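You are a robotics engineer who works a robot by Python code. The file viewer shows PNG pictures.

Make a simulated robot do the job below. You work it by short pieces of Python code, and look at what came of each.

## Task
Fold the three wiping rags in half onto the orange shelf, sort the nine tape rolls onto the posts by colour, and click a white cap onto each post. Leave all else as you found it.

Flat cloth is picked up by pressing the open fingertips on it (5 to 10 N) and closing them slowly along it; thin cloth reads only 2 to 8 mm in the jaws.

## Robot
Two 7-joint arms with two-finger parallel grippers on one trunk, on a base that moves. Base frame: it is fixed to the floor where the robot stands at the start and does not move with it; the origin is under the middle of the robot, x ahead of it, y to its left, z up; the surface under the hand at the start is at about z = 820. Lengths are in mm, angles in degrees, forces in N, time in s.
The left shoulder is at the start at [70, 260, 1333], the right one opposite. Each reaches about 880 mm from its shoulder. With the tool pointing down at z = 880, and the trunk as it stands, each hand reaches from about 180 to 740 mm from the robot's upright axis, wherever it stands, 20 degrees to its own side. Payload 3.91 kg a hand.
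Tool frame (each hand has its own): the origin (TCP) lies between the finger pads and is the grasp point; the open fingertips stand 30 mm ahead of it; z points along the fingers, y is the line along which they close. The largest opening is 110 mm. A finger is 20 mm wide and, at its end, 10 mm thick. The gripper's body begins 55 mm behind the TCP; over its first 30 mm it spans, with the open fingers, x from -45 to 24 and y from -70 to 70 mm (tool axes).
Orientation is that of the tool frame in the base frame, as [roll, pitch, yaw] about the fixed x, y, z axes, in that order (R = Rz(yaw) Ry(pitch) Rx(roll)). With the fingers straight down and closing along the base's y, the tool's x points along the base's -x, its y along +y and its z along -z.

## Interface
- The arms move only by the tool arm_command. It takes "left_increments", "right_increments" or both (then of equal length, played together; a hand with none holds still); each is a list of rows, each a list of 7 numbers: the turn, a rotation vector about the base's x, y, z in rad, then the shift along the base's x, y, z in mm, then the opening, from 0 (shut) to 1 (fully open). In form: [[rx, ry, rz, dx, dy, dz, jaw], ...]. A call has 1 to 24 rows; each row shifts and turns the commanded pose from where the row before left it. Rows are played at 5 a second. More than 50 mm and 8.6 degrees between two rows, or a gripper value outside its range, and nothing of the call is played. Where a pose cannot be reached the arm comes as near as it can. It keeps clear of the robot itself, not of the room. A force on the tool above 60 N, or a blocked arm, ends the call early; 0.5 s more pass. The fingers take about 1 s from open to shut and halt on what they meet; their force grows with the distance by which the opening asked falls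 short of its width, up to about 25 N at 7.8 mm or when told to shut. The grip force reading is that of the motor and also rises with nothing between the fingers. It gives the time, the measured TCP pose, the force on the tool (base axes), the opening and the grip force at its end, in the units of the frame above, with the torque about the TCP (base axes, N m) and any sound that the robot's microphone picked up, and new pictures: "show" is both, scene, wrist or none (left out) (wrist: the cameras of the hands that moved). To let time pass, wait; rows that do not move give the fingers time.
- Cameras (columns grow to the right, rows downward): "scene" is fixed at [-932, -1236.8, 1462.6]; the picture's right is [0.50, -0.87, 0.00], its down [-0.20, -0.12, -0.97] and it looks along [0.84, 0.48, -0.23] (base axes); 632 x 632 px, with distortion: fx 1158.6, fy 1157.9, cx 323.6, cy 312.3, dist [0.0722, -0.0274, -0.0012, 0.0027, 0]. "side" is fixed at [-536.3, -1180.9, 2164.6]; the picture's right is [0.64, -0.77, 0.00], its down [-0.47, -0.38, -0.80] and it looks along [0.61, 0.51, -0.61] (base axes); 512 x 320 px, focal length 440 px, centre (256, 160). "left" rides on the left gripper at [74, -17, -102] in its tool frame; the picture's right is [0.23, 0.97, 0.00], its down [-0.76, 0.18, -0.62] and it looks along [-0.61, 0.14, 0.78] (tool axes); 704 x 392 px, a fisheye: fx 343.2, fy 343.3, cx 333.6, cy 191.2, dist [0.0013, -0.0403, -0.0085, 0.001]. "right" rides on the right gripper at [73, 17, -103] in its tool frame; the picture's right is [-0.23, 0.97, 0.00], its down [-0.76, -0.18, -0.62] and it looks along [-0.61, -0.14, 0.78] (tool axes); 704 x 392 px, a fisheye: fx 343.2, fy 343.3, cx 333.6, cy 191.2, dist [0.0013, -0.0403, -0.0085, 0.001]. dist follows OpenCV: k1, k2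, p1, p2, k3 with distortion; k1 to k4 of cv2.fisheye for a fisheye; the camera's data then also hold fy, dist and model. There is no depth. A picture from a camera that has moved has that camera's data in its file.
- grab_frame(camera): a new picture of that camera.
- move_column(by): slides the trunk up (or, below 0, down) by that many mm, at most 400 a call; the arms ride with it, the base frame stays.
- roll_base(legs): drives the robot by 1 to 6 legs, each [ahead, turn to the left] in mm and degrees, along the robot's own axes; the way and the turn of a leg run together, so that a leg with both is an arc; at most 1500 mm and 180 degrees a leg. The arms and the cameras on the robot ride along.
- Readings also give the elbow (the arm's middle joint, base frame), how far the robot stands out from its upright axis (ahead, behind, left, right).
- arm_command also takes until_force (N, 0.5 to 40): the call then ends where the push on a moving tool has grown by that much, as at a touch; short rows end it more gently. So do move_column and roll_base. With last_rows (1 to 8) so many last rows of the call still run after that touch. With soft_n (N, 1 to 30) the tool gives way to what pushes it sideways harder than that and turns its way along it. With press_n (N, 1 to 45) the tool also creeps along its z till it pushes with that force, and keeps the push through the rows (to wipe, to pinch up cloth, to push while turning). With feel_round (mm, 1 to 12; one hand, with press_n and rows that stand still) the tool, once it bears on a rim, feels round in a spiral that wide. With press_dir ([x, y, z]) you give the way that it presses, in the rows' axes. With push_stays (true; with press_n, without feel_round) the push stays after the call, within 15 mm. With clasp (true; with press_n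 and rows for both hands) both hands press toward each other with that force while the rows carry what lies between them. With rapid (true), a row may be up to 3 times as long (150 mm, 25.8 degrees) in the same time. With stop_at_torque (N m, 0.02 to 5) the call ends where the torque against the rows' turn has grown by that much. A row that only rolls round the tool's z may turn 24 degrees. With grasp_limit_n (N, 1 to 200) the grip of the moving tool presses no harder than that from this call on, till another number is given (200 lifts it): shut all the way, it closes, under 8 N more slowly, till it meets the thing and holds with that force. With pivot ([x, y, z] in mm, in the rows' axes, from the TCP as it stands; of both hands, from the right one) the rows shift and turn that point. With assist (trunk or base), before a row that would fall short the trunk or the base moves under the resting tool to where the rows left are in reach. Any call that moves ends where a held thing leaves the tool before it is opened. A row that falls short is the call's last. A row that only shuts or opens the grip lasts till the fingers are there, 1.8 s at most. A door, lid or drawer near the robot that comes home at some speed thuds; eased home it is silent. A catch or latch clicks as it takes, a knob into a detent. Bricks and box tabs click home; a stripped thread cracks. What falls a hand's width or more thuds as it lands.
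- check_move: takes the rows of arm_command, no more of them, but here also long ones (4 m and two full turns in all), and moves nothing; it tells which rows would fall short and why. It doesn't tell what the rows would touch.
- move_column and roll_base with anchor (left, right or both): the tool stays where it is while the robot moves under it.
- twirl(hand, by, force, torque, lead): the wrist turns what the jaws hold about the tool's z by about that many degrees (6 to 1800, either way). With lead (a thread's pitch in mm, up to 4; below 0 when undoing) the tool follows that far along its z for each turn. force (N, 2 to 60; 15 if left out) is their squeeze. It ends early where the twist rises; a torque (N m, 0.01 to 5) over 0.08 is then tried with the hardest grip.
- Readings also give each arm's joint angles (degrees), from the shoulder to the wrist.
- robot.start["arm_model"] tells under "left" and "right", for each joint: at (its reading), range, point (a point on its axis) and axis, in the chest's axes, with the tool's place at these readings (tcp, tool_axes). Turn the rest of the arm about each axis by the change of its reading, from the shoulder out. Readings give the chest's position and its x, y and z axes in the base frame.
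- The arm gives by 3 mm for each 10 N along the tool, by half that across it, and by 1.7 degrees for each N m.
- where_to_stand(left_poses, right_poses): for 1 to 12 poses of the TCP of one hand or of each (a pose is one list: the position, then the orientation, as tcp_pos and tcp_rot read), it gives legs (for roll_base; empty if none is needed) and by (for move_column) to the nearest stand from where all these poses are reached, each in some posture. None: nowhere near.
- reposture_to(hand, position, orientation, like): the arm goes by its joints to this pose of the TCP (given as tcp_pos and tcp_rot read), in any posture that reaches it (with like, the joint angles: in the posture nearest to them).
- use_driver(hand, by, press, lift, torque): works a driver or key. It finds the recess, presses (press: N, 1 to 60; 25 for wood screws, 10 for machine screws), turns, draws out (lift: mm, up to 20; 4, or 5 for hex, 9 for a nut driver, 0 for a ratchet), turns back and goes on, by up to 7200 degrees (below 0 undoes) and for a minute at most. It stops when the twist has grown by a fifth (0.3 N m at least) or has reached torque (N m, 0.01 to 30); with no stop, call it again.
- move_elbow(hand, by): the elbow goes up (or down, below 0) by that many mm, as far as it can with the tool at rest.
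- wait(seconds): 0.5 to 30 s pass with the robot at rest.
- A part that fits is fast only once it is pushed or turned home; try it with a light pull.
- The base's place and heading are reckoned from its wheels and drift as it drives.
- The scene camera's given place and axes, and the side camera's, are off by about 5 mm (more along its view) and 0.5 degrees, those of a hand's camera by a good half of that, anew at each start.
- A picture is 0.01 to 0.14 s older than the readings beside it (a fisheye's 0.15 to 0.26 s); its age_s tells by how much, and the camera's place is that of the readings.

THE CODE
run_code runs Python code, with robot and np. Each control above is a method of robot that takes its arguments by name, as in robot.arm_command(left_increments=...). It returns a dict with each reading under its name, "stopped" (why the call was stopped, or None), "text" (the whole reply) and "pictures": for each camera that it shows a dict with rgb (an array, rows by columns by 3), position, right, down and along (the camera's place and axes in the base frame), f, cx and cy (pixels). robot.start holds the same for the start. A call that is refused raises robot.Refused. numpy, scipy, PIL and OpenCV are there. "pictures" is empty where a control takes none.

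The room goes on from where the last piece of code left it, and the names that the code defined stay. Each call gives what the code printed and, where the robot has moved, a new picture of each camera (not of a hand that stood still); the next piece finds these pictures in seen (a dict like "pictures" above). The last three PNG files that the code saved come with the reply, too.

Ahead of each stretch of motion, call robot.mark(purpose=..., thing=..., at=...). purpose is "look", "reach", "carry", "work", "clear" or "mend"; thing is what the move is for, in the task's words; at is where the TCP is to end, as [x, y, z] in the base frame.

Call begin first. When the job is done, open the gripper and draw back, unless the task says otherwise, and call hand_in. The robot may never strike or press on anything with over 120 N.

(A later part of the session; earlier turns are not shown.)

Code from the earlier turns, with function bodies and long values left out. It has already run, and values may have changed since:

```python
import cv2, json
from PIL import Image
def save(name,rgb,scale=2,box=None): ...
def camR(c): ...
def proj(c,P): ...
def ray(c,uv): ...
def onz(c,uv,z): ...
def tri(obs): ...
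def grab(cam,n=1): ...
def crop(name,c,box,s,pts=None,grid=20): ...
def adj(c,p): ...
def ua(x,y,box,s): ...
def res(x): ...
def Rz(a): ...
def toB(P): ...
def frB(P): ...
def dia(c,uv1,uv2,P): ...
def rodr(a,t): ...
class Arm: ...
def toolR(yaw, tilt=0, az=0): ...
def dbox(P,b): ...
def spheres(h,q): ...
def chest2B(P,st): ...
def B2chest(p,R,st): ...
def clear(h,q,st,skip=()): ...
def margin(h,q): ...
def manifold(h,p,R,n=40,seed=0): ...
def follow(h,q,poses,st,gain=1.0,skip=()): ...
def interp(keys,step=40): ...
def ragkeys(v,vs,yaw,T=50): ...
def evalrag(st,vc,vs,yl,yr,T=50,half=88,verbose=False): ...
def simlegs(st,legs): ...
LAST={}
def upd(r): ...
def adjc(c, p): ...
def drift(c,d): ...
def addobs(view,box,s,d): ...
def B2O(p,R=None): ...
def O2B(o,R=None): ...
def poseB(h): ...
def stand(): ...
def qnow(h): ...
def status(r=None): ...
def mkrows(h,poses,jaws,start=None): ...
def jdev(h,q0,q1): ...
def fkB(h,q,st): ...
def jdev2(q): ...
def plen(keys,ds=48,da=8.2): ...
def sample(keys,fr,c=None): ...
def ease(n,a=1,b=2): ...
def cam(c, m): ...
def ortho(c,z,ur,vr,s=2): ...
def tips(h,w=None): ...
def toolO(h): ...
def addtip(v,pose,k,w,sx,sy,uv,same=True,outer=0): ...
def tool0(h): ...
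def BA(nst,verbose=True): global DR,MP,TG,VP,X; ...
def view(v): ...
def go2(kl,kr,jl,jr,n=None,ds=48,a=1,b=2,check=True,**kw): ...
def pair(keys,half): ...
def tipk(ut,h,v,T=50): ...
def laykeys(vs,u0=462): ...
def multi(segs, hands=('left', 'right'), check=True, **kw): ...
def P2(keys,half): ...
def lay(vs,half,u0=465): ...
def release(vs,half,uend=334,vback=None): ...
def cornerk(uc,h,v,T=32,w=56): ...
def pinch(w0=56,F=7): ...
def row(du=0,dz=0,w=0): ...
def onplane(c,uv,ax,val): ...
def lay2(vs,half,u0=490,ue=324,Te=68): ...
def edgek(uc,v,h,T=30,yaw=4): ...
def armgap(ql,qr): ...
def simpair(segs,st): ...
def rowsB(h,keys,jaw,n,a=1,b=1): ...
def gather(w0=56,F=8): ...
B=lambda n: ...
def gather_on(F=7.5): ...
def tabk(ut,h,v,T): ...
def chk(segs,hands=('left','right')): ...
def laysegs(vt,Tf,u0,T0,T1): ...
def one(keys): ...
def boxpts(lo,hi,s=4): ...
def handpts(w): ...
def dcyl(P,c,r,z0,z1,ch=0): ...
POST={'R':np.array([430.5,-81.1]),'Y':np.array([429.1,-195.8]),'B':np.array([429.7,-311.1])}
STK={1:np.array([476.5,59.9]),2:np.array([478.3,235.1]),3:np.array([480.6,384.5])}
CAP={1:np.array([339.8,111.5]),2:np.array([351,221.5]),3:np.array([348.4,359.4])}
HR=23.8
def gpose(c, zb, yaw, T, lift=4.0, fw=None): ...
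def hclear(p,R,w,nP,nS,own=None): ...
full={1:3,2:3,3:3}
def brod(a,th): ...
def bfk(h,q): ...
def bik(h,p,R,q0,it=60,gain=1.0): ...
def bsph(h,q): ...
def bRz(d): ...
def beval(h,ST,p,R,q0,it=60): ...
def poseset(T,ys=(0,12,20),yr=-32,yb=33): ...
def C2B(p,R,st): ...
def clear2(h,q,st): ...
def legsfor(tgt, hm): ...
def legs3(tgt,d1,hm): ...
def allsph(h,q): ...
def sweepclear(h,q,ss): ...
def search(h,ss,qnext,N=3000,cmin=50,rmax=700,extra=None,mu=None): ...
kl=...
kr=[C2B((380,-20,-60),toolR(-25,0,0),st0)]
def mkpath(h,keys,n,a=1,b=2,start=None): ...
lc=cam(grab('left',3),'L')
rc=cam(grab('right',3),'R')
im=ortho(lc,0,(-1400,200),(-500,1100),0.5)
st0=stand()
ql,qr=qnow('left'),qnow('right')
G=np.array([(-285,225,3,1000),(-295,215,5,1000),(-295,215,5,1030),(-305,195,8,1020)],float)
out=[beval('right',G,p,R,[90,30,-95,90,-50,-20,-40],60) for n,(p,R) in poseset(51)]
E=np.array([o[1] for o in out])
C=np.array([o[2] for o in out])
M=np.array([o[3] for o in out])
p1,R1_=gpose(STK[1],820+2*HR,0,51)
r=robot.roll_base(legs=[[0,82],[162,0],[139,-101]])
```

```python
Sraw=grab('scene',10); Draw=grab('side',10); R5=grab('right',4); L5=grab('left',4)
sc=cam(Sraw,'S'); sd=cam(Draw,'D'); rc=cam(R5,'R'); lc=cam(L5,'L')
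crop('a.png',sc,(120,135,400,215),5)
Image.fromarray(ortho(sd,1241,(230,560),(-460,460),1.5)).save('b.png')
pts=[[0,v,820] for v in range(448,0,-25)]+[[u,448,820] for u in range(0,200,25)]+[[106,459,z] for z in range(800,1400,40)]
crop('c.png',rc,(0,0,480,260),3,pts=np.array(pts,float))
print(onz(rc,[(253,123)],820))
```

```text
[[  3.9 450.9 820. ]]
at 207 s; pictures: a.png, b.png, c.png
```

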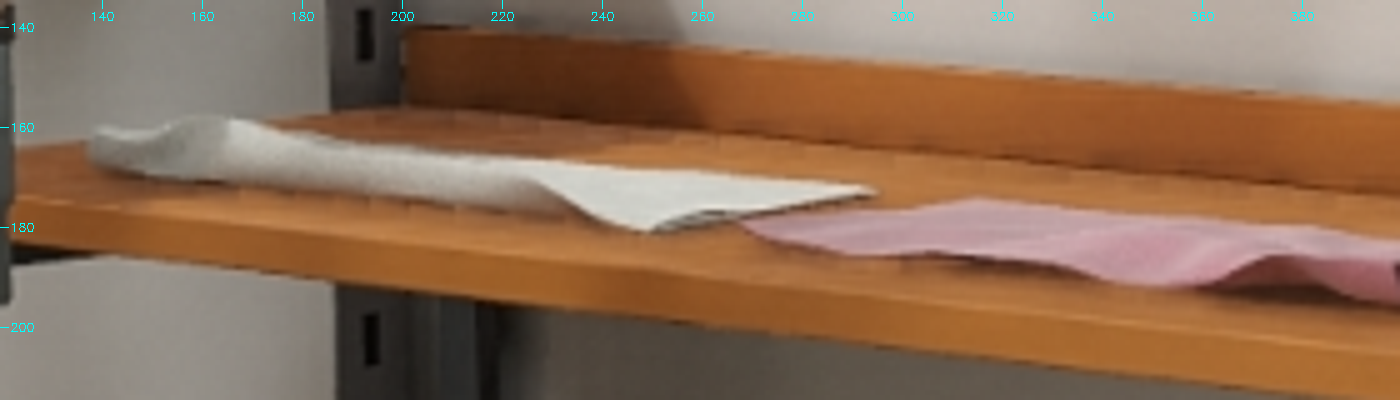

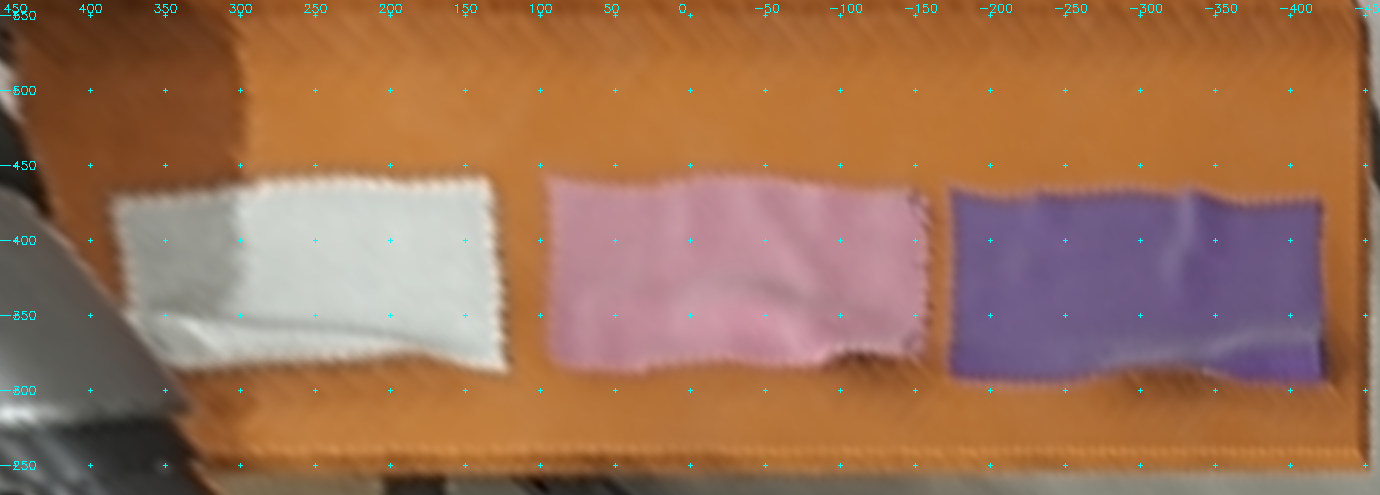

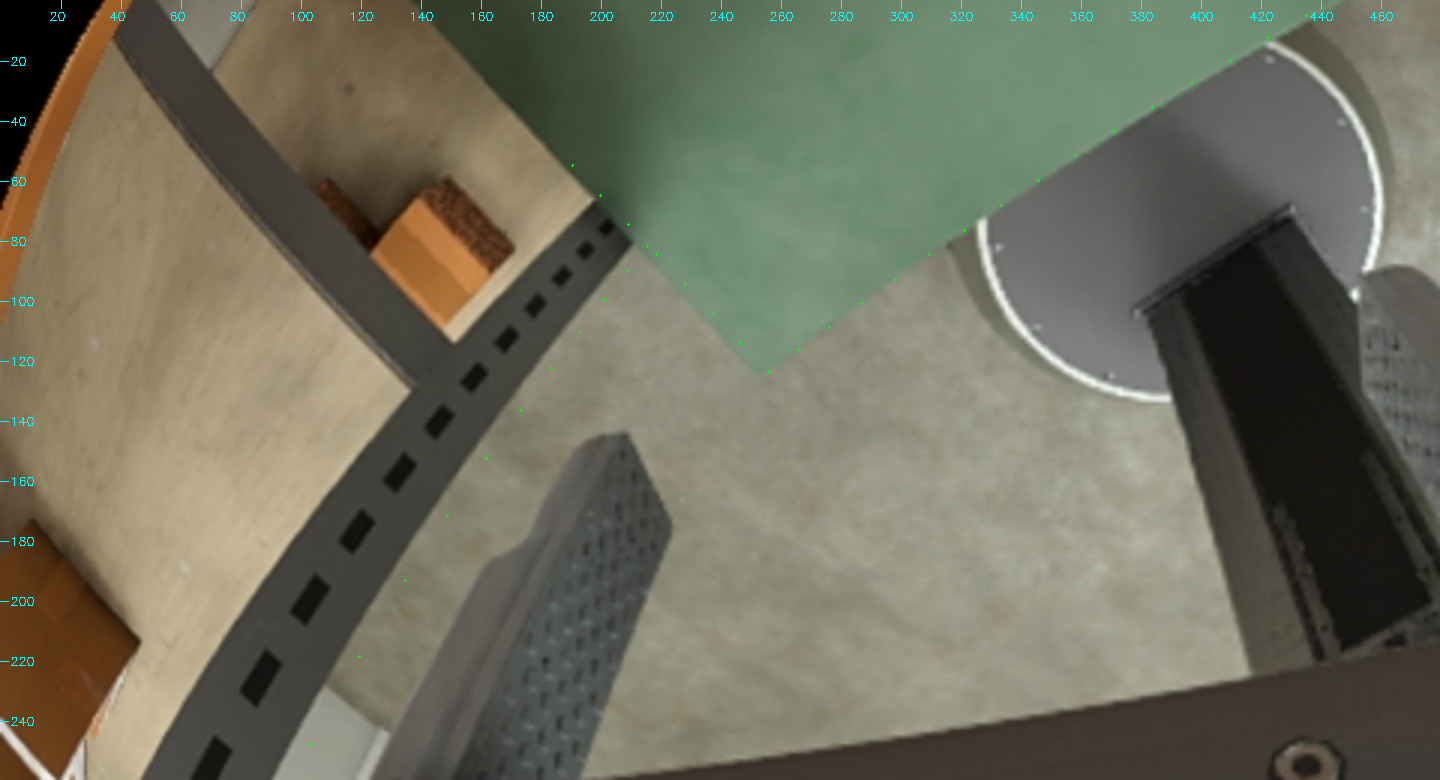

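```python
r=robot.move_column(by=-325); status(r); print(stand())
TT=51
st=stand()
pg,Rg=gpose(STK[1],820+2*HR,0,TT)
hov=(pg-Rg[:,2]*55+[0,0,20],Rg)
keys=[(np.array([230,130,965.]),toolR(-8,28,0)),hov]
L=follow('right',qnow('right'),mkpath('right',keys,11),st); print([(l[1],l[2]) for l in L],L[-1][0].round()); print(hov[0])
print(chk([(dict(right=keys),110,11,1,2)],hands=('right',)))
```

```text
t 211.4 stopped: None {}
left [-46.7 727.5 555.1] z [-0.004, -0.003, -1.0] x [0.534, -0.845, 0.0] w 19.9 g 0.1 F [0.0, 0.0, 0.2] q [  79.   82. -124.  118.  -49.  -21. -122.] el [-178.  853.  972.] (171, 'rackmid', 10)
right [ 87.  213.7 945.2] z [-0.003, -0.003, -1.0] x [0.922, -0.388, -0.002] w 109.5 g 0.0 F [-0.1, -0.4, 0.6] q [ 141.    3. -110.  116.  -50.   38.   52.] el [  34.  -22. 1293.] (113, 'chest')
(np.float64(-294.31593748179137), np.float64(216.37031151794415), np.float64(2.5516158932828974), np.float64(1005.2))
[(True, (115, 'chest')), (True, (119, 'chest')), (True, (114, 'shelf', 11)), (True, (105, 'shelf', 11)), (True, (97, 'shelf', 11)), (True, (85, 'shelf', 11)), (True, (66, 'shelf', 10)), (True, (46, 'shelf', 10)), (True, (32, 'shelf', 10)), (True, (29, 'shelf', 10)), (True, (29, 'shelf', 10))] [ 121.   23. -115.   95.  -60.  -22.  -17.]
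[414.6  59.9 952.9]
every row is in reach
at 211 s; pictures: scene, right, left, side
```

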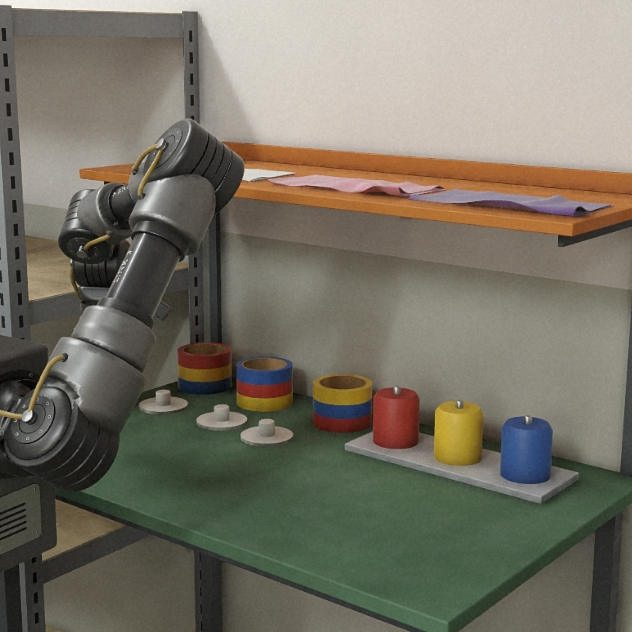

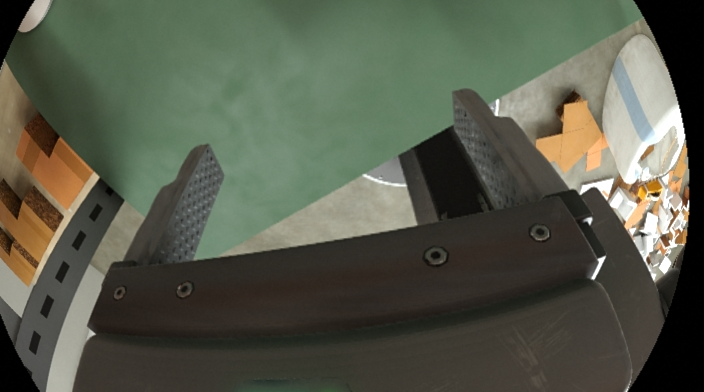

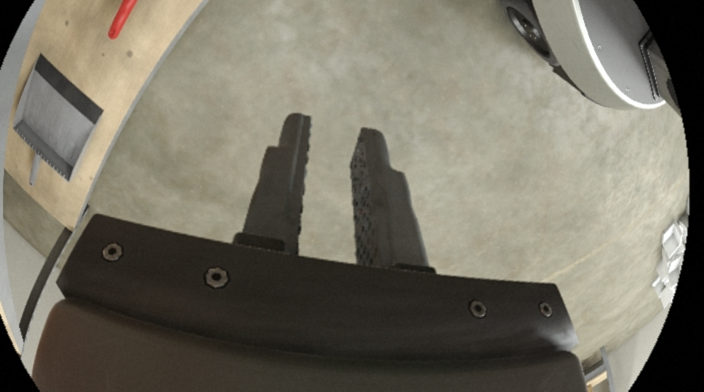

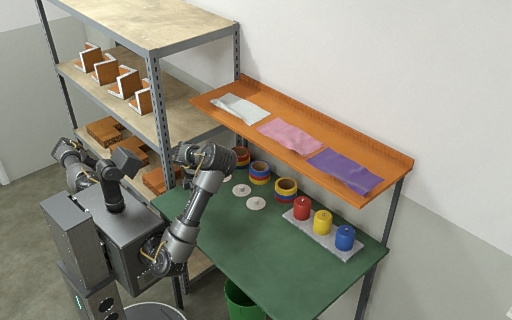

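```python
hov=(np.array([405,60,938.]),Rg)
keys=[(np.array([235,130,950.]),toolR(-8,28,0)),hov]
r=multi([(dict(right=keys),110,11,1,2)],hands=('right',))
R6=grab('right',6); rc=cam(R6,'R'); S6=grab('scene',8); sc=cam(S6,'S')
def circ(c,r,z,n=48): a=np.linspace(0,2*np.pi,n,endpoint=False); return np.stack([c[0]+r*np.cos(a),c[1]+r*np.sin(a),np.full(n,z)],1)
def model_pts(nS,nP=None):
    P=[]
    for k,c in STK.items():
        if nS[k]: P+=[circ(c,50,820+HR*nS[k]),circ(c,38.5,820+HR*nS[k])]
    for k,c in POST.items(): P+=[circ(c,30.5,910,24),circ(c,6,922,8)]
    for k,c in CAP.items(): P+=[circ(c,43,824,32),circ(c,13,847,12)]
    return np.vstack(P)
crop('a.png',rc,(0,0,704,392),2.2,pts=np.vstack([model_pts(full),tips('right')]))
crop('b.png',sc,(140,200,480,480),3.5,pts=np.vstack([model_pts(full),tips('right')]))
```

```text
t 214.2 stopped: None {"right joints allow a turn about the tool's z of": [190.0, -170.0]}
left [-46.9 727.6 554.8] z [-0.004, -0.003, -1.0] x [0.534, -0.845, 0.0] w 19.9 g 0.0 F [0.1, -0.3, 0.0] q [  78.   82. -124.  118.  -49.  -21. -122.] el [-178.  853.  972.] (172, 'rackmid', 10)
right [404.2  60.8 938.4] z [0.776, -0.002, -0.631] x [0.631, -0.0, 0.776] w 109.5 g 0.1 F [0.5, 0.0, -0.1] q [ 125.   20. -124.   99.  -54.  -21.  -11.] el [ 100. -133. 1199.] (46, 'shelf', 10)
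at 214 s; pictures: scene, right, side, a.png, b.png
```

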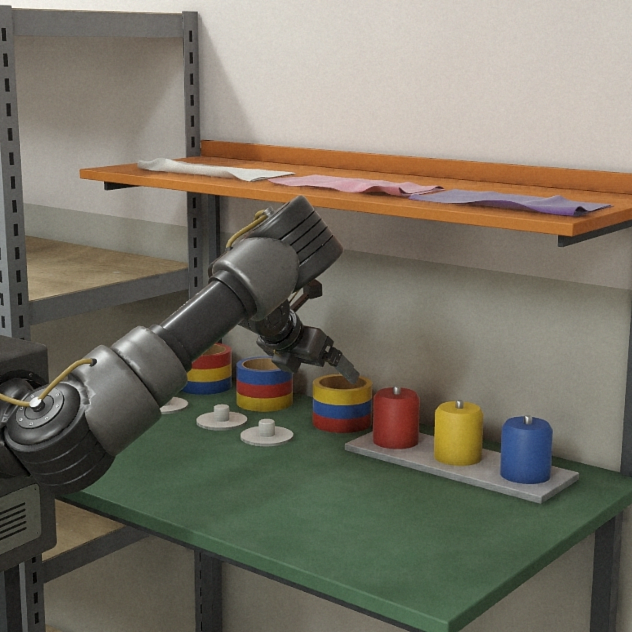

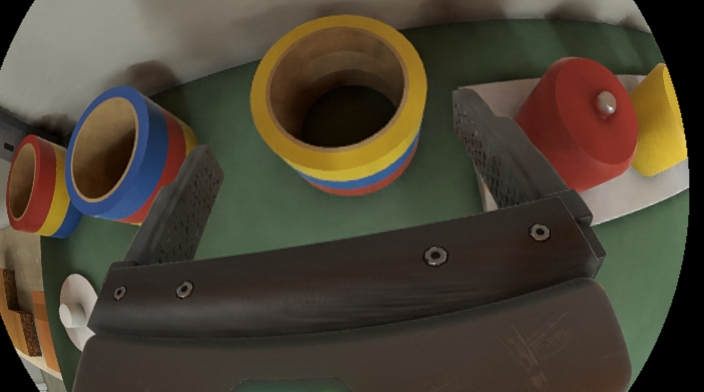

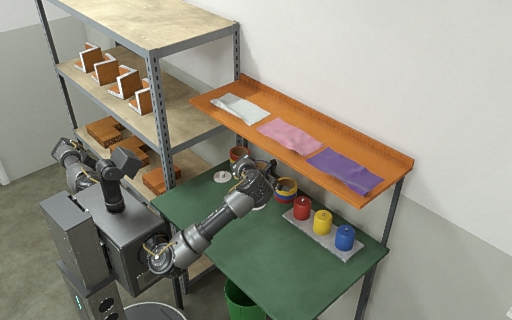

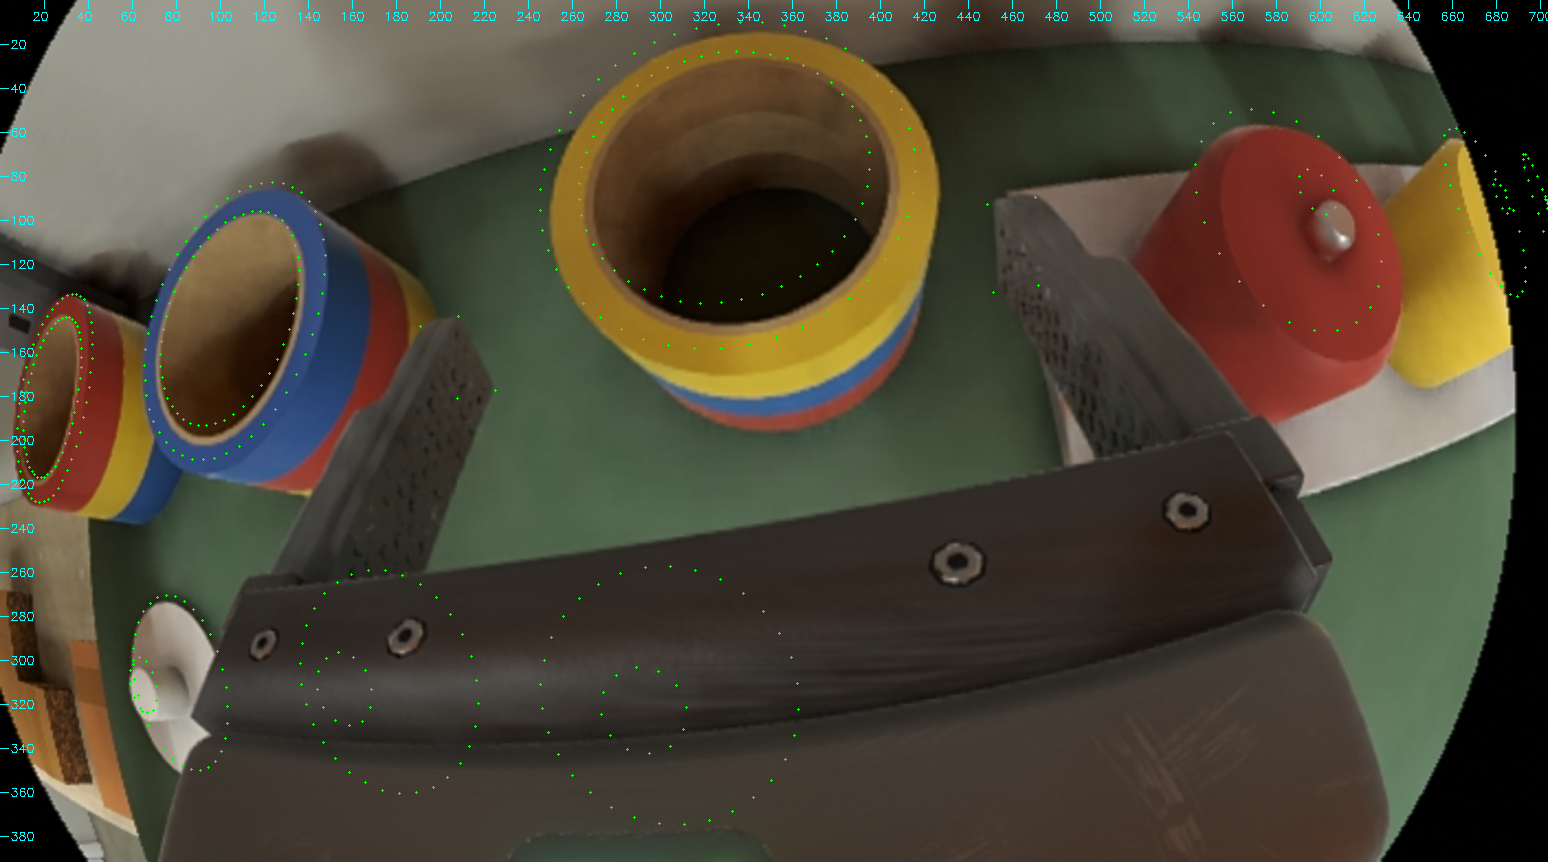

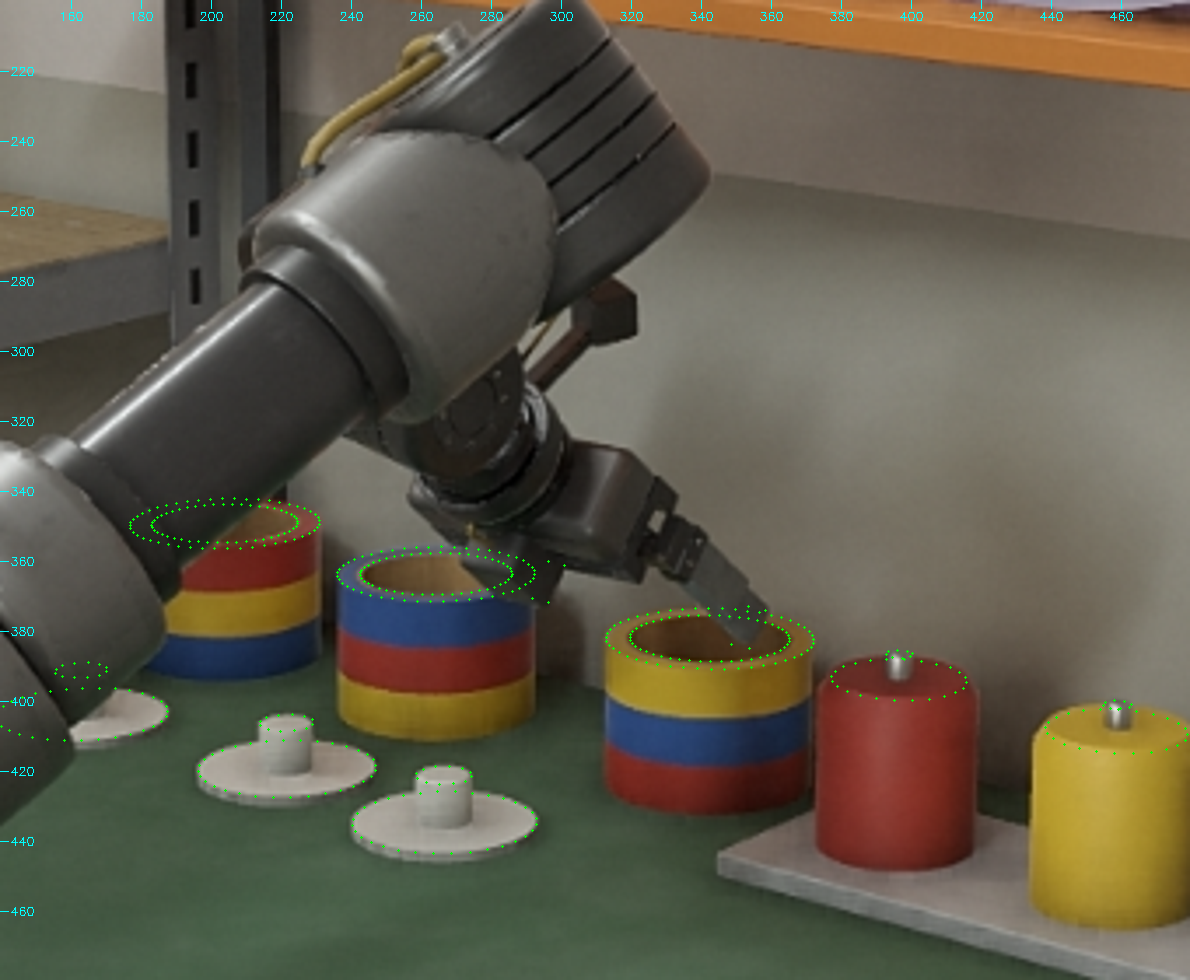

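```python
from scipy.ndimage import map_coordinates, gaussian_filter
from scipy.optimize import least_squares
def edges(c,P,Pn,win=4,pol=None,sig=0.7):
    # P model points, Pn the same a little outward; returns image points of the strongest colour step along the normal
    im=gaussian_filter(c['rgb'].astype(float),(sig,sig,0)); a=proj(c,P); n=proj(c,Pn)-a
    t=np.gradient(a,axis=0); nn=np.stack([t[:,1],-t[:,0]],1); nn/=np.linalg.norm(nn,axis=1)[:,None]; nn*=np.sign((nn*n).sum(1))[:,None]
    s=np.arange(-win-1,win+1.01,0.25); X_=a[:,None]+nn[:,None]*s[None,:,None]
    V=np.stack([map_coordinates(im[...,k],[X_[...,1],X_[...,0]],order=1,mode='nearest') for k in range(3)],-1)
    g=np.gradient(V,axis=1)*4; m=np.linalg.norm(g,axis=2) if pol is None else g@np.array(pol)/np.linalg.norm(pol)
    m[:,:4]=0; m[:,-4:]=0; i=m.argmax(1); k=np.arange(len(i)); i=np.clip(i,1,len(s)-2)
    y0,y1,y2=m[k,i-1],m[k,i],m[k,i+1]; d=np.clip(0.5*(y0-y2)/np.minimum(y0-2*y1+y2,-1e-6),-1,1)
    E=a+nn*(s[i]+d*.25)[:,None]; ok=(E[:,0]>2)&(E[:,0]<c['rgb'].shape[1]-3)&(E[:,1]>2)&(E[:,1]<c['rgb'].shape[0]-3)&(i>4)&(i<len(s)-5)
    return E,y1*ok
def handmask(c,E,h='right'):
    # True where the picture is not hidden by the hand
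    p,R=poseB(h); w=LAST[h+'_width']; M=np.zeros(c['rgb'].shape[:2],np.uint8)
    for s in(-1,1):
        P=boxpts([-11,-1,-50],[11,17,32],6); P[:,1]=s*(P[:,1]+w/2); cv2.fillConvexPoly(M,cv2.convexHull(proj(c,P@R.T+p).astype(np.int32)),1)
    cv2.fillPoly(M,[np.array([[80,330],[105,262],[330,232],[560,190],[600,185],[620,260],[704,300],[704,392],[60,392]],np.int32)],1)
    M|=(c['rgb'].max(2)<8).astype(np.uint8)*(np.hypot(*np.meshgrid(np.arange(704)-333.6,np.arange(392)-191.2))>340); M=cv2.dilate(M,np.ones((5,5),np.uint8))
    i=np.clip(np.round(E).astype(int),0,[703,391]); return M[i[:,1],i[:,0]]==0
def arc(c,r,z,a0=0,a1=360,n=90): a=np.radians(np.linspace(a0,a1,n)); return np.stack([c[0]+r*np.cos(a),c[1]+r*np.sin(a),np.full(n,z)],1)
def fitcirc(c,cen,r,z,a0=0,a1=360,wins=(8,4,2),free_r=True,pol=None,thr=4,mask=True):
    cen=np.array(cen,float)
    for win in wins:
        E,g=edges(c,arc(cen,r,z,a0,a1),arc(cen,r+1,z,a0,a1),win,pol); ok=g>thr
        if mask: ok&=handmask(c,E)
        Q=onz(c,E[ok],z)[:,:2]
        f=lambda x:np.r_[np.linalg.norm(Q-x[:2],axis=1)-x[2],(x[2]-r)*(0.01 if free_r else 100)]
        s=least_squares(f,[*cen,r],loss='cauchy',f_scale=0.4); cen=s.x[:2]; r=s.x[2]
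    return cen,r,np.median(np.abs(f(s.x)[:-1])),E[ok]
def show(name,c,box,s,Es,pts=None):
    crop(name,c,box,s,pts); im=np.array(Image.open(name))
    for E in Es:
        for p in E: cv2.circle(im,(int(round((p[0]-box[0]+0.5)*s-0.5)),int(round((p[1]-box[1]+0.5)*s-0.5))),1,(255,0,255),-1)
    Image.fromarray(im).save(name)
zt=820+3*HR; Es=[]
for nm,cen,r_,z,a0,a1 in(('st1 out',STK[1]+[-5,-4],50,zt,-110,110),('st1 out all',STK[1]+[-5,-4],50,zt,0,360),('st1 core',STK[1]+[-5,-4],40,zt,0,360),('st1 in',STK[1]+[-5,-4],38,zt,110,250),
                     ('st2 out',STK[2]+[-4,-4],50,zt,-20,200),('st2 core',STK[2]+[-4,-4],40,zt,0,360),('st3 core',STK[3]+[-4,-4],40,zt,0,360),
                     ('red',POST['R']+[-7,-4],30.5,910,0,360),('pin',POST['R']+[-7,-4],6,922,-200,20)):
    ce,rr,e,E=fitcirc(rc,cen,r_,z,a0,a1,wins=(3,2,2),thr=2); Es.append(E); print(nm,ce.round(1).tolist(),round(rr,2),round(e,2),len(E))
show('a.png',rc,(0,0,704,260),2.2,Es); show('b.png',rc,(230,0,450,210),5,Es);show('c.png',rc,(490,40,704,210),5,Es)
```

```text
st1 out [470.2, 56.3] 50.78 0.11 90
st1 out all [470.2, 56.3] 50.88 0.14 86
st1 core [471.7, 56.2] 39.79 0.27 80
st1 in [469.9, 56.2] 38.27 0.07 90
st2 out [474.5, 235.0] 51.06 0.23 88
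st2 core [475.9, 235.5] 40.17 0.35 90
st3 core [482.0, 390.3] 40.02 0.41 72
red [423.5, -86.8] 31.62 0.14 88
pin [422.5, -85.0] 5.57 0.15 84
at 214 s; pictures: a.png, b.png, c.png
```

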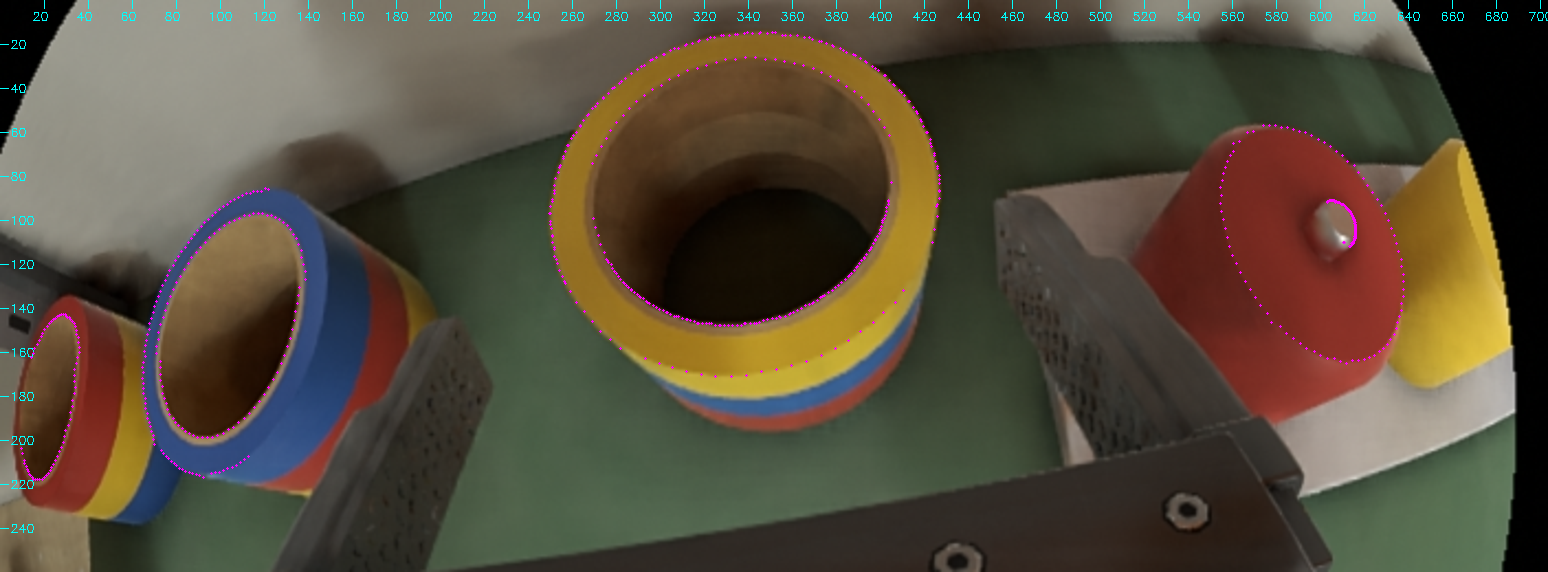

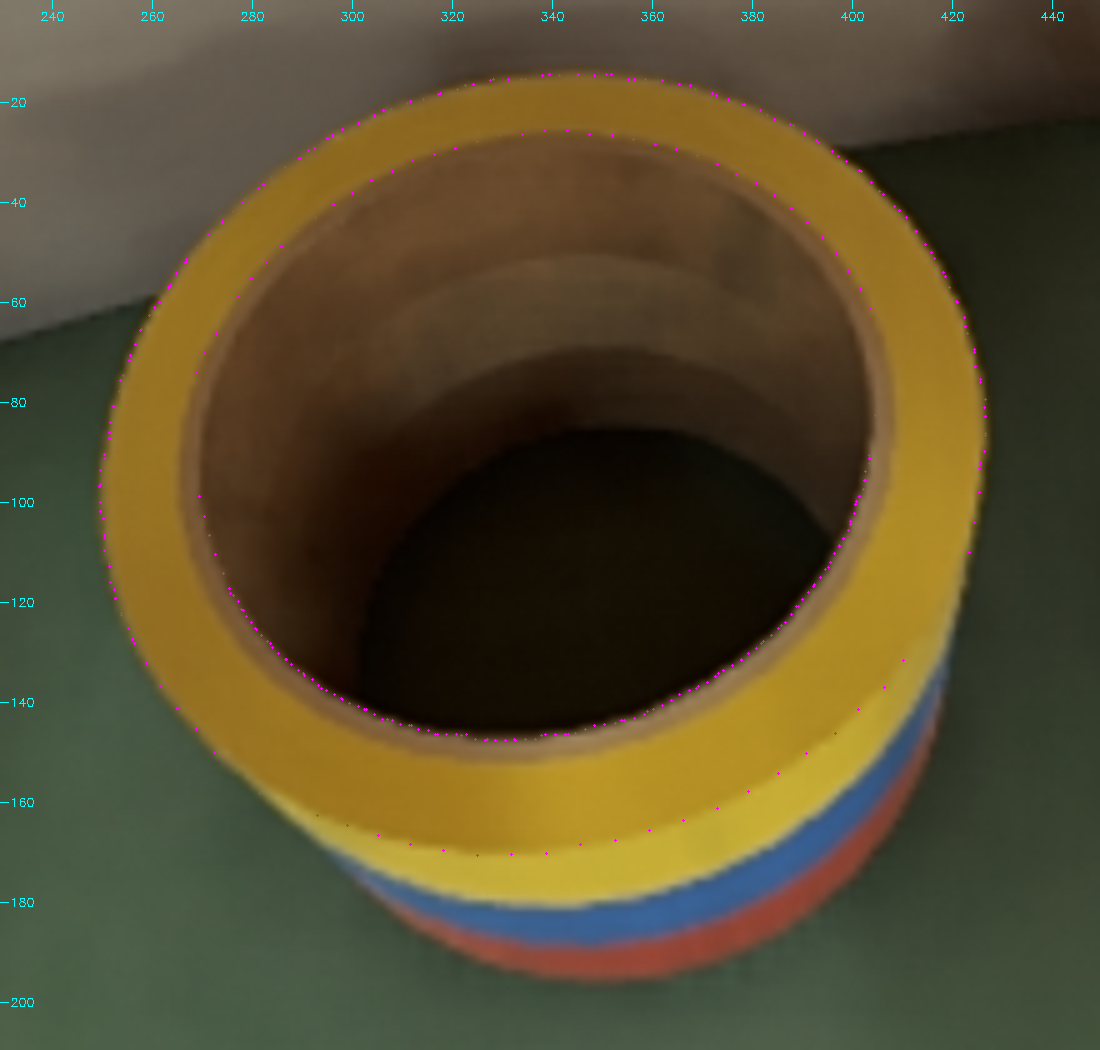

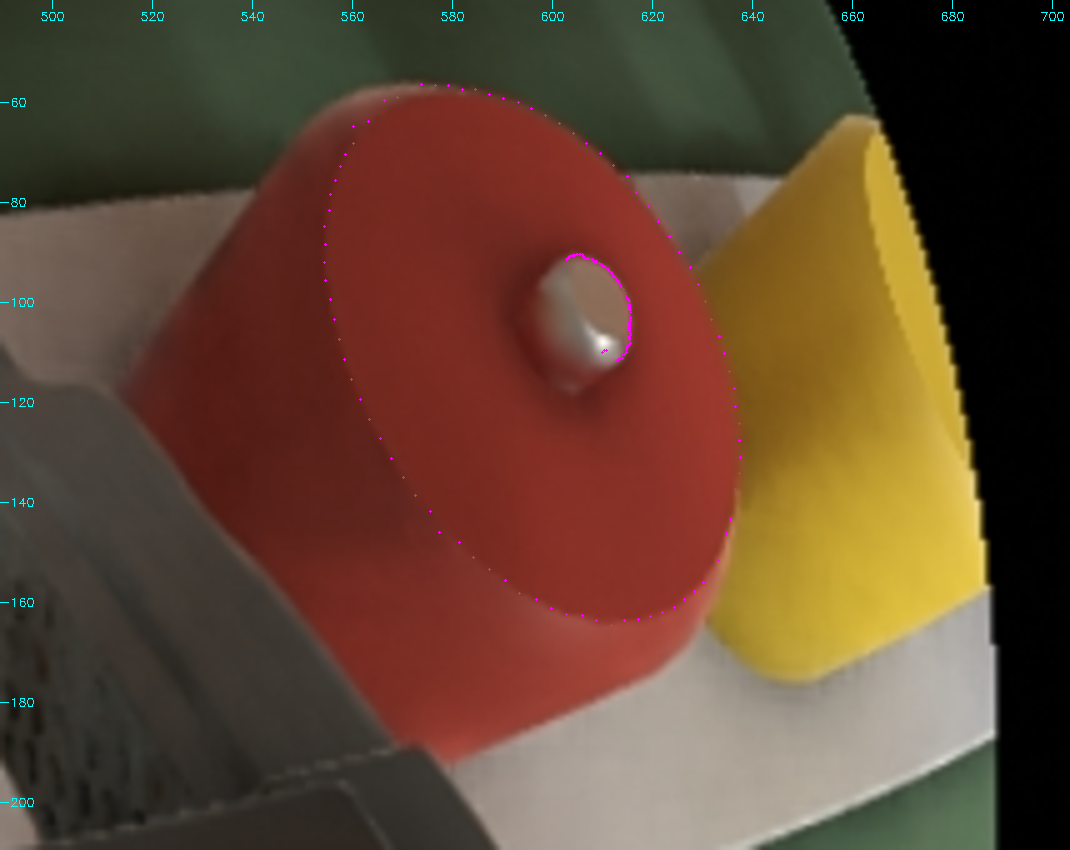

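```python
# observations: (camera, view key, object, radius name, height name, image points)
OBS=[]; HV={}
def addedge(vk,c,obj,rn,zn,E): HV[vk]=c; OBS.append((vk,obj,rn,zn,E))
PRI={'ro':(50,1),'ri':(38.1,1),'rc':(40.3,1),'rp':(31,1),'z3':(892,2),'z2':(868,2),'z1':(844,2),'z0':(820.3,0.7),'zp':(910,2),'rcap':(43,1.5),'zcap':(824,2),'rk':(13,1),'zk':(847,2)}
OBJ={**{'s%d'%k:v.copy() for k,v in STK.items()},**{k:v.copy() for k,v in POST.items()},**{'c%d'%k:v.astype(float) for k,v in CAP.items()}}
OBJ0={k:v.copy() for k,v in OBJ.items()}
def getE(c,cen,r,z,a0,a1,wins=(3,2),mask=True,pol=None): return fitcirc(c,cen,r,z,a0,a1,wins=wins,thr=2,mask=mask,pol=pol)[3][::2]
addedge('R6',rc,'s1','ro','z3',getE(rc,[470.2,56.3],50.8,zt,0,360))
addedge('R6',rc,'s1','ri','z3',getE(rc,[470,56.2],38.3,zt,110,250))
addedge('R6',rc,'s2','ro','z3',getE(rc,[474.5,235],51,zt,-20,200))
addedge('R6',rc,'s3','ro','z3',getE(rc,[482,390],51,zt,-40,170,wins=(2,1.5)))
addedge('R6',rc,'R','rp','zp',getE(rc,[423.5,-86.8],31.6,910,0,360))
scS=cam(Sraw,'S')
for k in(1,2,3):
    addedge('S',scS,'s%d'%k,'ro','z3',getE(scS,STK[k],50,891,-45,115,wins=(2,1.5),mask=False))
    addedge('S',scS,'s%d'%k,'ro','z0',getE(scS,STK[k],50,820,140,295,wins=(2,1.5),mask=False))
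for k in POST: addedge('S',scS,k,'rp','zp',getE(scS,POST[k],30.5,910,-45,115,wins=(1.5,1.5),mask=False))
def bcam(c,dk,m):
    c=adjc(c,m); Q=Rz(dk[2]); o=np.array([450,0,0.]); c2=dict(c); c2['position']=Q@(c['position']-o)+o+[dk[0],dk[1],0]
    c2['right'],c2['down'],c2['along']=camR(c)@Q.T; return c2
def solve(verbose=True):
    hv=[v for v in HV if v!='S']; on=list(OBJ0); pn=list(PRI)
    def unp(x):
        i=9+6*len(hv); return x[:3],x[3:9],{v:x[9+6*j:15+6*j] for j,v in enumerate(hv)},{k:OBJ0[k]+x[i+2*j:i+2*j+2] for j,k in enumerate(on)},{k:PRI[k][0]+x[i+2*len(on)+j] for j,k in enumerate(pn)}
    sg=np.r_[30,30,3,[1.5]*3,[np.radians(.25)]*3,np.tile(np.r_[[.6]*3,[np.radians(.12)]*3],len(hv)),[2.]*2*len(on),[PRI[k][1] for k in pn]]
    def res(x,sep=False):
        dk,m,vp,ob,pp=unp(x); cs={v:bcam(HV[v],dk,m+vp[v]) for v in hv}; cs['S']=HV['S']; r=[]
        for vk,o,rn,zn,E in OBS:
            Q=onz(cs[vk],E,pp[zn]); d=Q[:,:2]-ob[o]; P=Q.copy(); nr=np.linalg.norm(d,axis=1); P[:,:2]=ob[o]+d/nr[:,None]*pp[rn]
            Pt=P.copy(); Pt[:,:2]+=np.stack([-d[:,1],d[:,0]],1)/nr[:,None]*.2; a=proj(cs[vk],P); t=proj(cs[vk],Pt)-a; t/=np.linalg.norm(t,axis=1)[:,None]
            e=(E-a)[:,0]*t[:,1]-(E-a)[:,1]*t[:,0]; r.append(e if sep else e/0.3/np.sqrt(len(E)/6))
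        return r if sep else np.concatenate(r+[x/sg])
    s=least_squares(res,np.zeros(len(sg)),x_scale=sg,loss='soft_l1',f_scale=1.5); out=unp(s.x)
    if verbose:
        print('dk',out[0].round(2).tolist(),'mount',out[1][:3].round(2).tolist(),np.degrees(out[1][3:]).round(2).tolist())
        print({v:(a[:3].round(1).tolist(),np.degrees(a[3:]).round(2).tolist()) for v,a in out[2].items()})
        print({k:v.round(1).tolist() for k,v in out[3].items()}); print({k:round(float(v),2) for k,v in out[4].items()})
        print([(o[0],o[1],o[2],round(float(np.median(np.abs(e))),2)) for o,e in zip(OBS,res(s.x,True))])
    return out
SOL=solve()
show('a.png',scS,(170,335,560,490),4,[o[4] for o in OBS if o[0]=='S'])
c2=bcam(rc,[0,0,0],SOL[1]); crop('b.png',c2,(170,70,500,200),4.5,pts=tips('right'))
```

```text
dk [7.95, 3.63, 0.64] mount [0.24, 0.27, 1.81] [-0.24, 0.22, -0.01]
{'R6': ([0.0, 0.0, 0.2], [-0.05, 0.04, -0.0])}
{'s1': [474.9, 59.3], 's2': [476.6, 234.2], 's3': [480.4, 384.3], 'R': [430.5, -81.0], 'Y': [430.0, -195.6], 'B': [430.6, -310.6], 'c1': [339.8, 111.5], 'c2': [351.0, 221.5], 'c3': [348.4, 359.4]}
{'ro': 49.92, 'ri': 37.76, 'rc': 40.3, 'rp': 30.97, 'z3': 891.49, 'z2': 868.0, 'z1': 844.0, 'z0': 819.68, 'zp': 911.57, 'rcap': 43.0, 'zcap': 824.0, 'rk': 13.0, 'zk': 847.0}
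[('R6', 's1', 'ro', 0.19), ('R6', 's1', 'ri', 0.14), ('R6', 's2', 'ro', 0.15), ('R6', 's3', 'ro', 0.18), ('R6', 'R', 'rp', 0.22), ('S', 's1', 'ro', 0.14), ('S', 's1', 'ro', 0.2), ('S', 's2', 'ro', 0.17), ('S', 's2', 'ro', 0.2), ('S', 's3', 'ro', 0.22), ('S', 's3', 'ro', 0.21), ('S', 'R', 'rp', 0.22), ('S', 'Y', 'rp', 0.2), ('S', 'B', 'rp', 0.14)]
at 214 s; pictures: a.png, b.png
```

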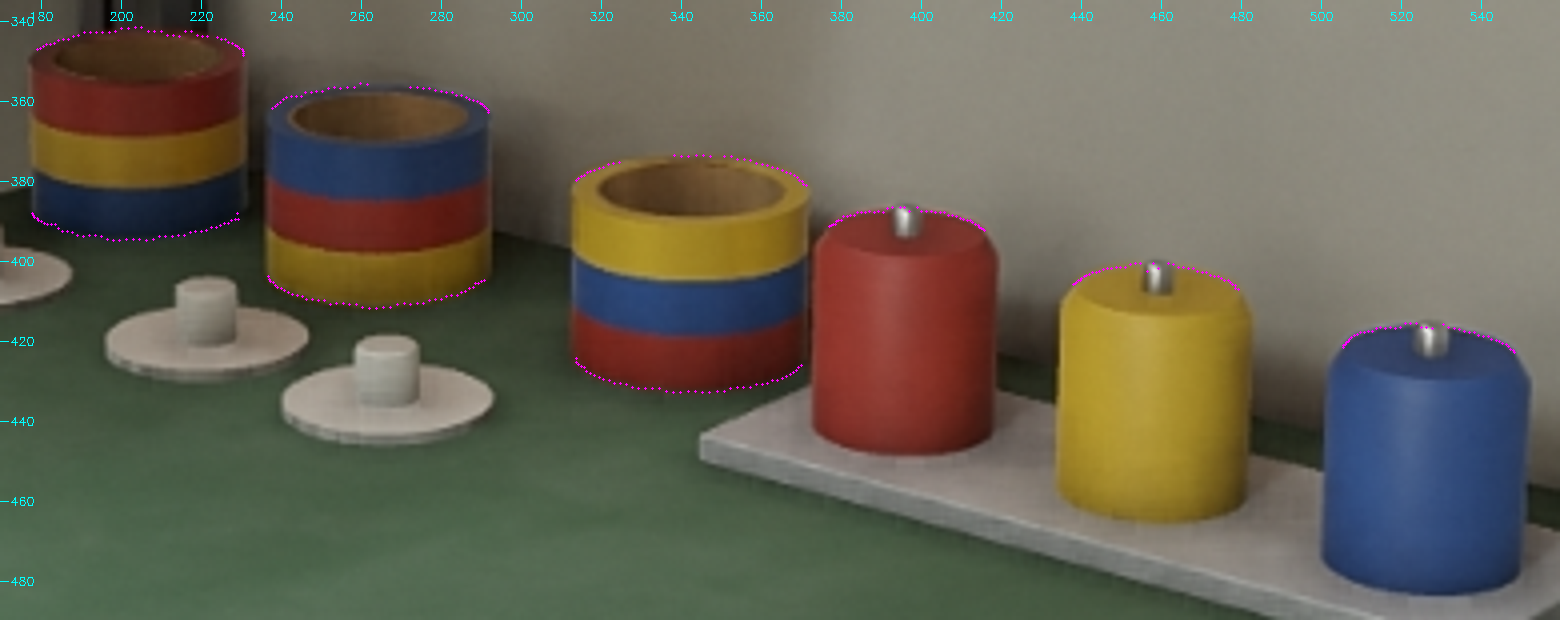

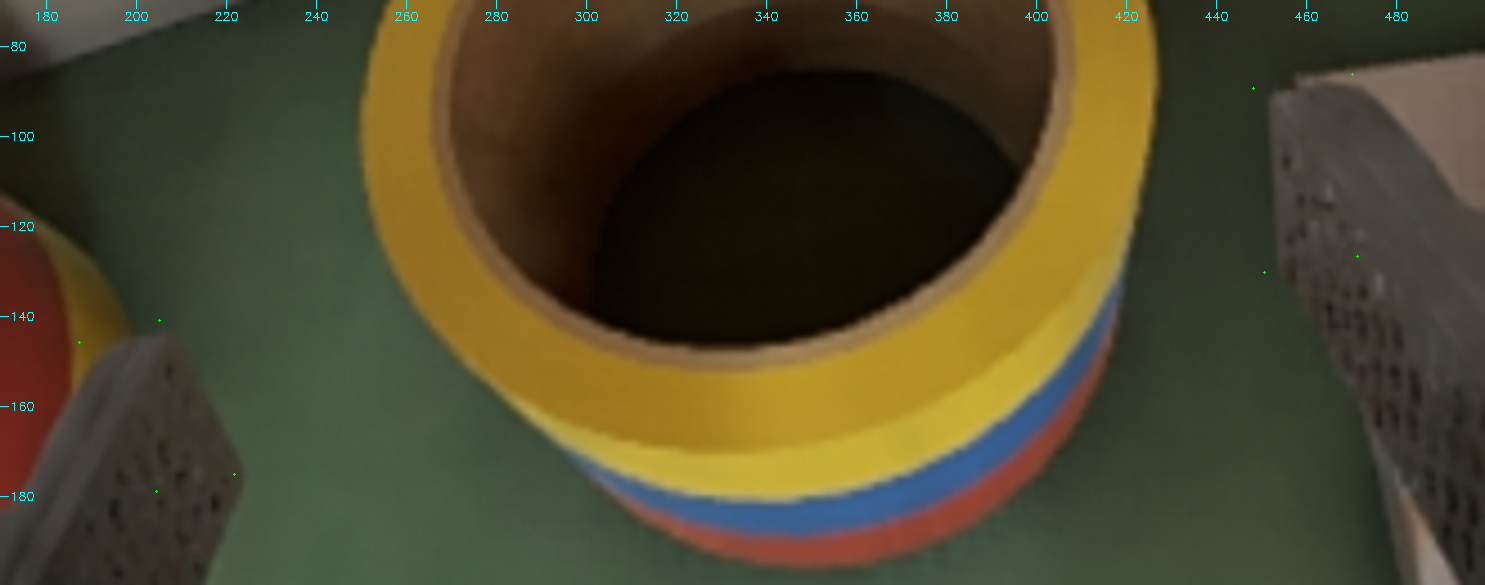

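```python
p_,R_=poseB('right')
TIPO=[('R6',p_,R_,109.5,sx,sy,np.array(uv)) for sx,sy,uv in((1,-1,(207.3,143.7)),(-1,-1,(223.7,177.5)),(1,1,(452,90.3)),(-1,1,(453.7,131)))]
PRI.update(tg=(0.8,0.7),tx=(9.8,0.4),tz=(30.5,0.6))
def solve(verbose=True):
    hv=[v for v in HV if v[0]=='R']; on=list(OBJ0); pn=list(PRI)
    def unp(x):
        i=9+6*len(hv); return x[:3],x[3:9],{v:x[9+6*j:15+6*j] for j,v in enumerate(hv)},{k:OBJ0[k]+x[i+2*j:i+2*j+2] for j,k in enumerate(on)},{k:PRI[k][0]+x[i+2*len(on)+j] for j,k in enumerate(pn)}
    sg=np.r_[30,30,3,[1.5]*3,[np.radians(.25)]*3,np.tile(np.r_[[.8]*3,[np.radians(.15)]*3],len(hv)),[2.]*2*len(on),[PRI[k][1] for k in pn]]
    def res(x,sep=False):
        dk,m,vp,ob,pp=unp(x); cs=dict(HV); cs.update({v:bcam(HV[v],dk,m+vp[v]) for v in hv}); r=[]
        for vk,o,rn,zn,E in OBS:
            Q=onz(cs[vk],E,pp[zn]); d=Q[:,:2]-ob[o]; P=Q.copy(); nr=np.linalg.norm(d,axis=1); P[:,:2]=ob[o]+d/nr[:,None]*pp[rn]
            Pt=P.copy(); Pt[:,:2]+=np.stack([-d[:,1],d[:,0]],1)/nr[:,None]*.2; a=proj(cs[vk],P); t=proj(cs[vk],Pt)-a; t/=np.linalg.norm(t,axis=1)[:,None]
            e=(E-a)[:,0]*t[:,1]-(E-a)[:,1]*t[:,0]; r.append(e if sep else e/0.3/np.sqrt(len(E)/6))
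        for vk,p,R,w,sx,sy,uv in TIPO:
            e=proj(adjc(HV[vk],m),p+R@[sx*pp['tx'],sy*(w/2+pp['tg']),pp['tz']])[0]-uv; r.append(e if sep else e/0.7)
        return r if sep else np.concatenate(r+[x/sg])
    s=least_squares(res,np.zeros(len(sg)),x_scale=sg,loss='soft_l1',f_scale=1.5); out=unp(s.x)
    if verbose:
        print('dk',out[0].round(2).tolist(),'mount',out[1][:3].round(2).tolist(),np.degrees(out[1][3:]).round(2).tolist())
        print({v:(a[:3].round(1).tolist(),np.degrees(a[3:]).round(2).tolist()) for v,a in out[2].items()})
        print({k:v.round(1).tolist() for k,v in out[3].items()}); print({k:round(float(v),2) for k,v in out[4].items()})
        rr=res(s.x,True); print([round(float(np.median(np.abs(e))),2) for e in rr[:len(OBS)]],[e.round(1).tolist() for e in rr[len(OBS):]])
    return out
SOL=solve()
def applySOL(SOL):
    # keep the present bench frame for the arm; express the things in it
    global MT
    dk=SOL[0]; o=np.array([450,0.]); Q=Rz(dk[2])[:2,:2]; MT=SOL[1]
    f=lambda P:Q.T@(P-o-dk[:2])+o
    for k in STK: STK[k]=f(SOL[3]['s%d'%k]); CAP[k]=f(SOL[3]['c%d'%k])
    for k in POST: POST[k]=f(SOL[3][k])
    print({k:v.round(1).tolist() for d in(STK,POST) for k,v in d.items()},{k:v.round(1).tolist() for k,v in CAP.items()})
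applySOL(SOL)
def hcam(n=3): c=cam(grab('right',n),'R'); return c,adjc(c,MT)
```

```text
dk [7.12, 2.76, 0.93] mount [-1.12, -0.54, 1.83] [-0.14, 0.18, 0.28]
{'R6': ([0.1, 0.1, 0.6], [-0.09, 0.13, -0.01])}
{'s1': [474.8, 59.2], 's2': [476.6, 234.2], 's3': [480.4, 384.3], 'R': [430.5, -81.0], 'Y': [430.0, -195.6], 'B': [430.6, -310.6], 'c1': [339.8, 111.5], 'c2': [351.0, 221.5], 'c3': [348.4, 359.4]}
{'ro': 49.92, 'ri': 37.77, 'rc': 40.3, 'rp': 30.97, 'z3': 891.51, 'z2': 868.0, 'z1': 844.0, 'z0': 819.69, 'zp': 911.58, 'rcap': 43.0, 'zcap': 824.0, 'rk': 13.0, 'zk': 847.0, 'tg': 0.51, 'tx': 9.95, 'tz': 30.47}
[0.19, 0.14, 0.15, 0.18, 0.22, 0.14, 0.2, 0.18, 0.2, 0.22, 0.21, 0.22, 0.2, 0.14] [[-0.3, -0.3], [-0.0, -0.3], [-0.3, 0.5], [0.4, 0.1]]
{1: [468.6, 56.2], 2: [473.3, 231.1], 3: [479.5, 381.1], 'R': [422.0, -83.3], 'Y': [419.7, -197.9], 'B': [418.4, -312.9]} {1: [334.5, 110.6], 2: [347.5, 220.4], 3: [347.1, 358.4]}
at 214 s; pictures: none, as the robot has not moved
```

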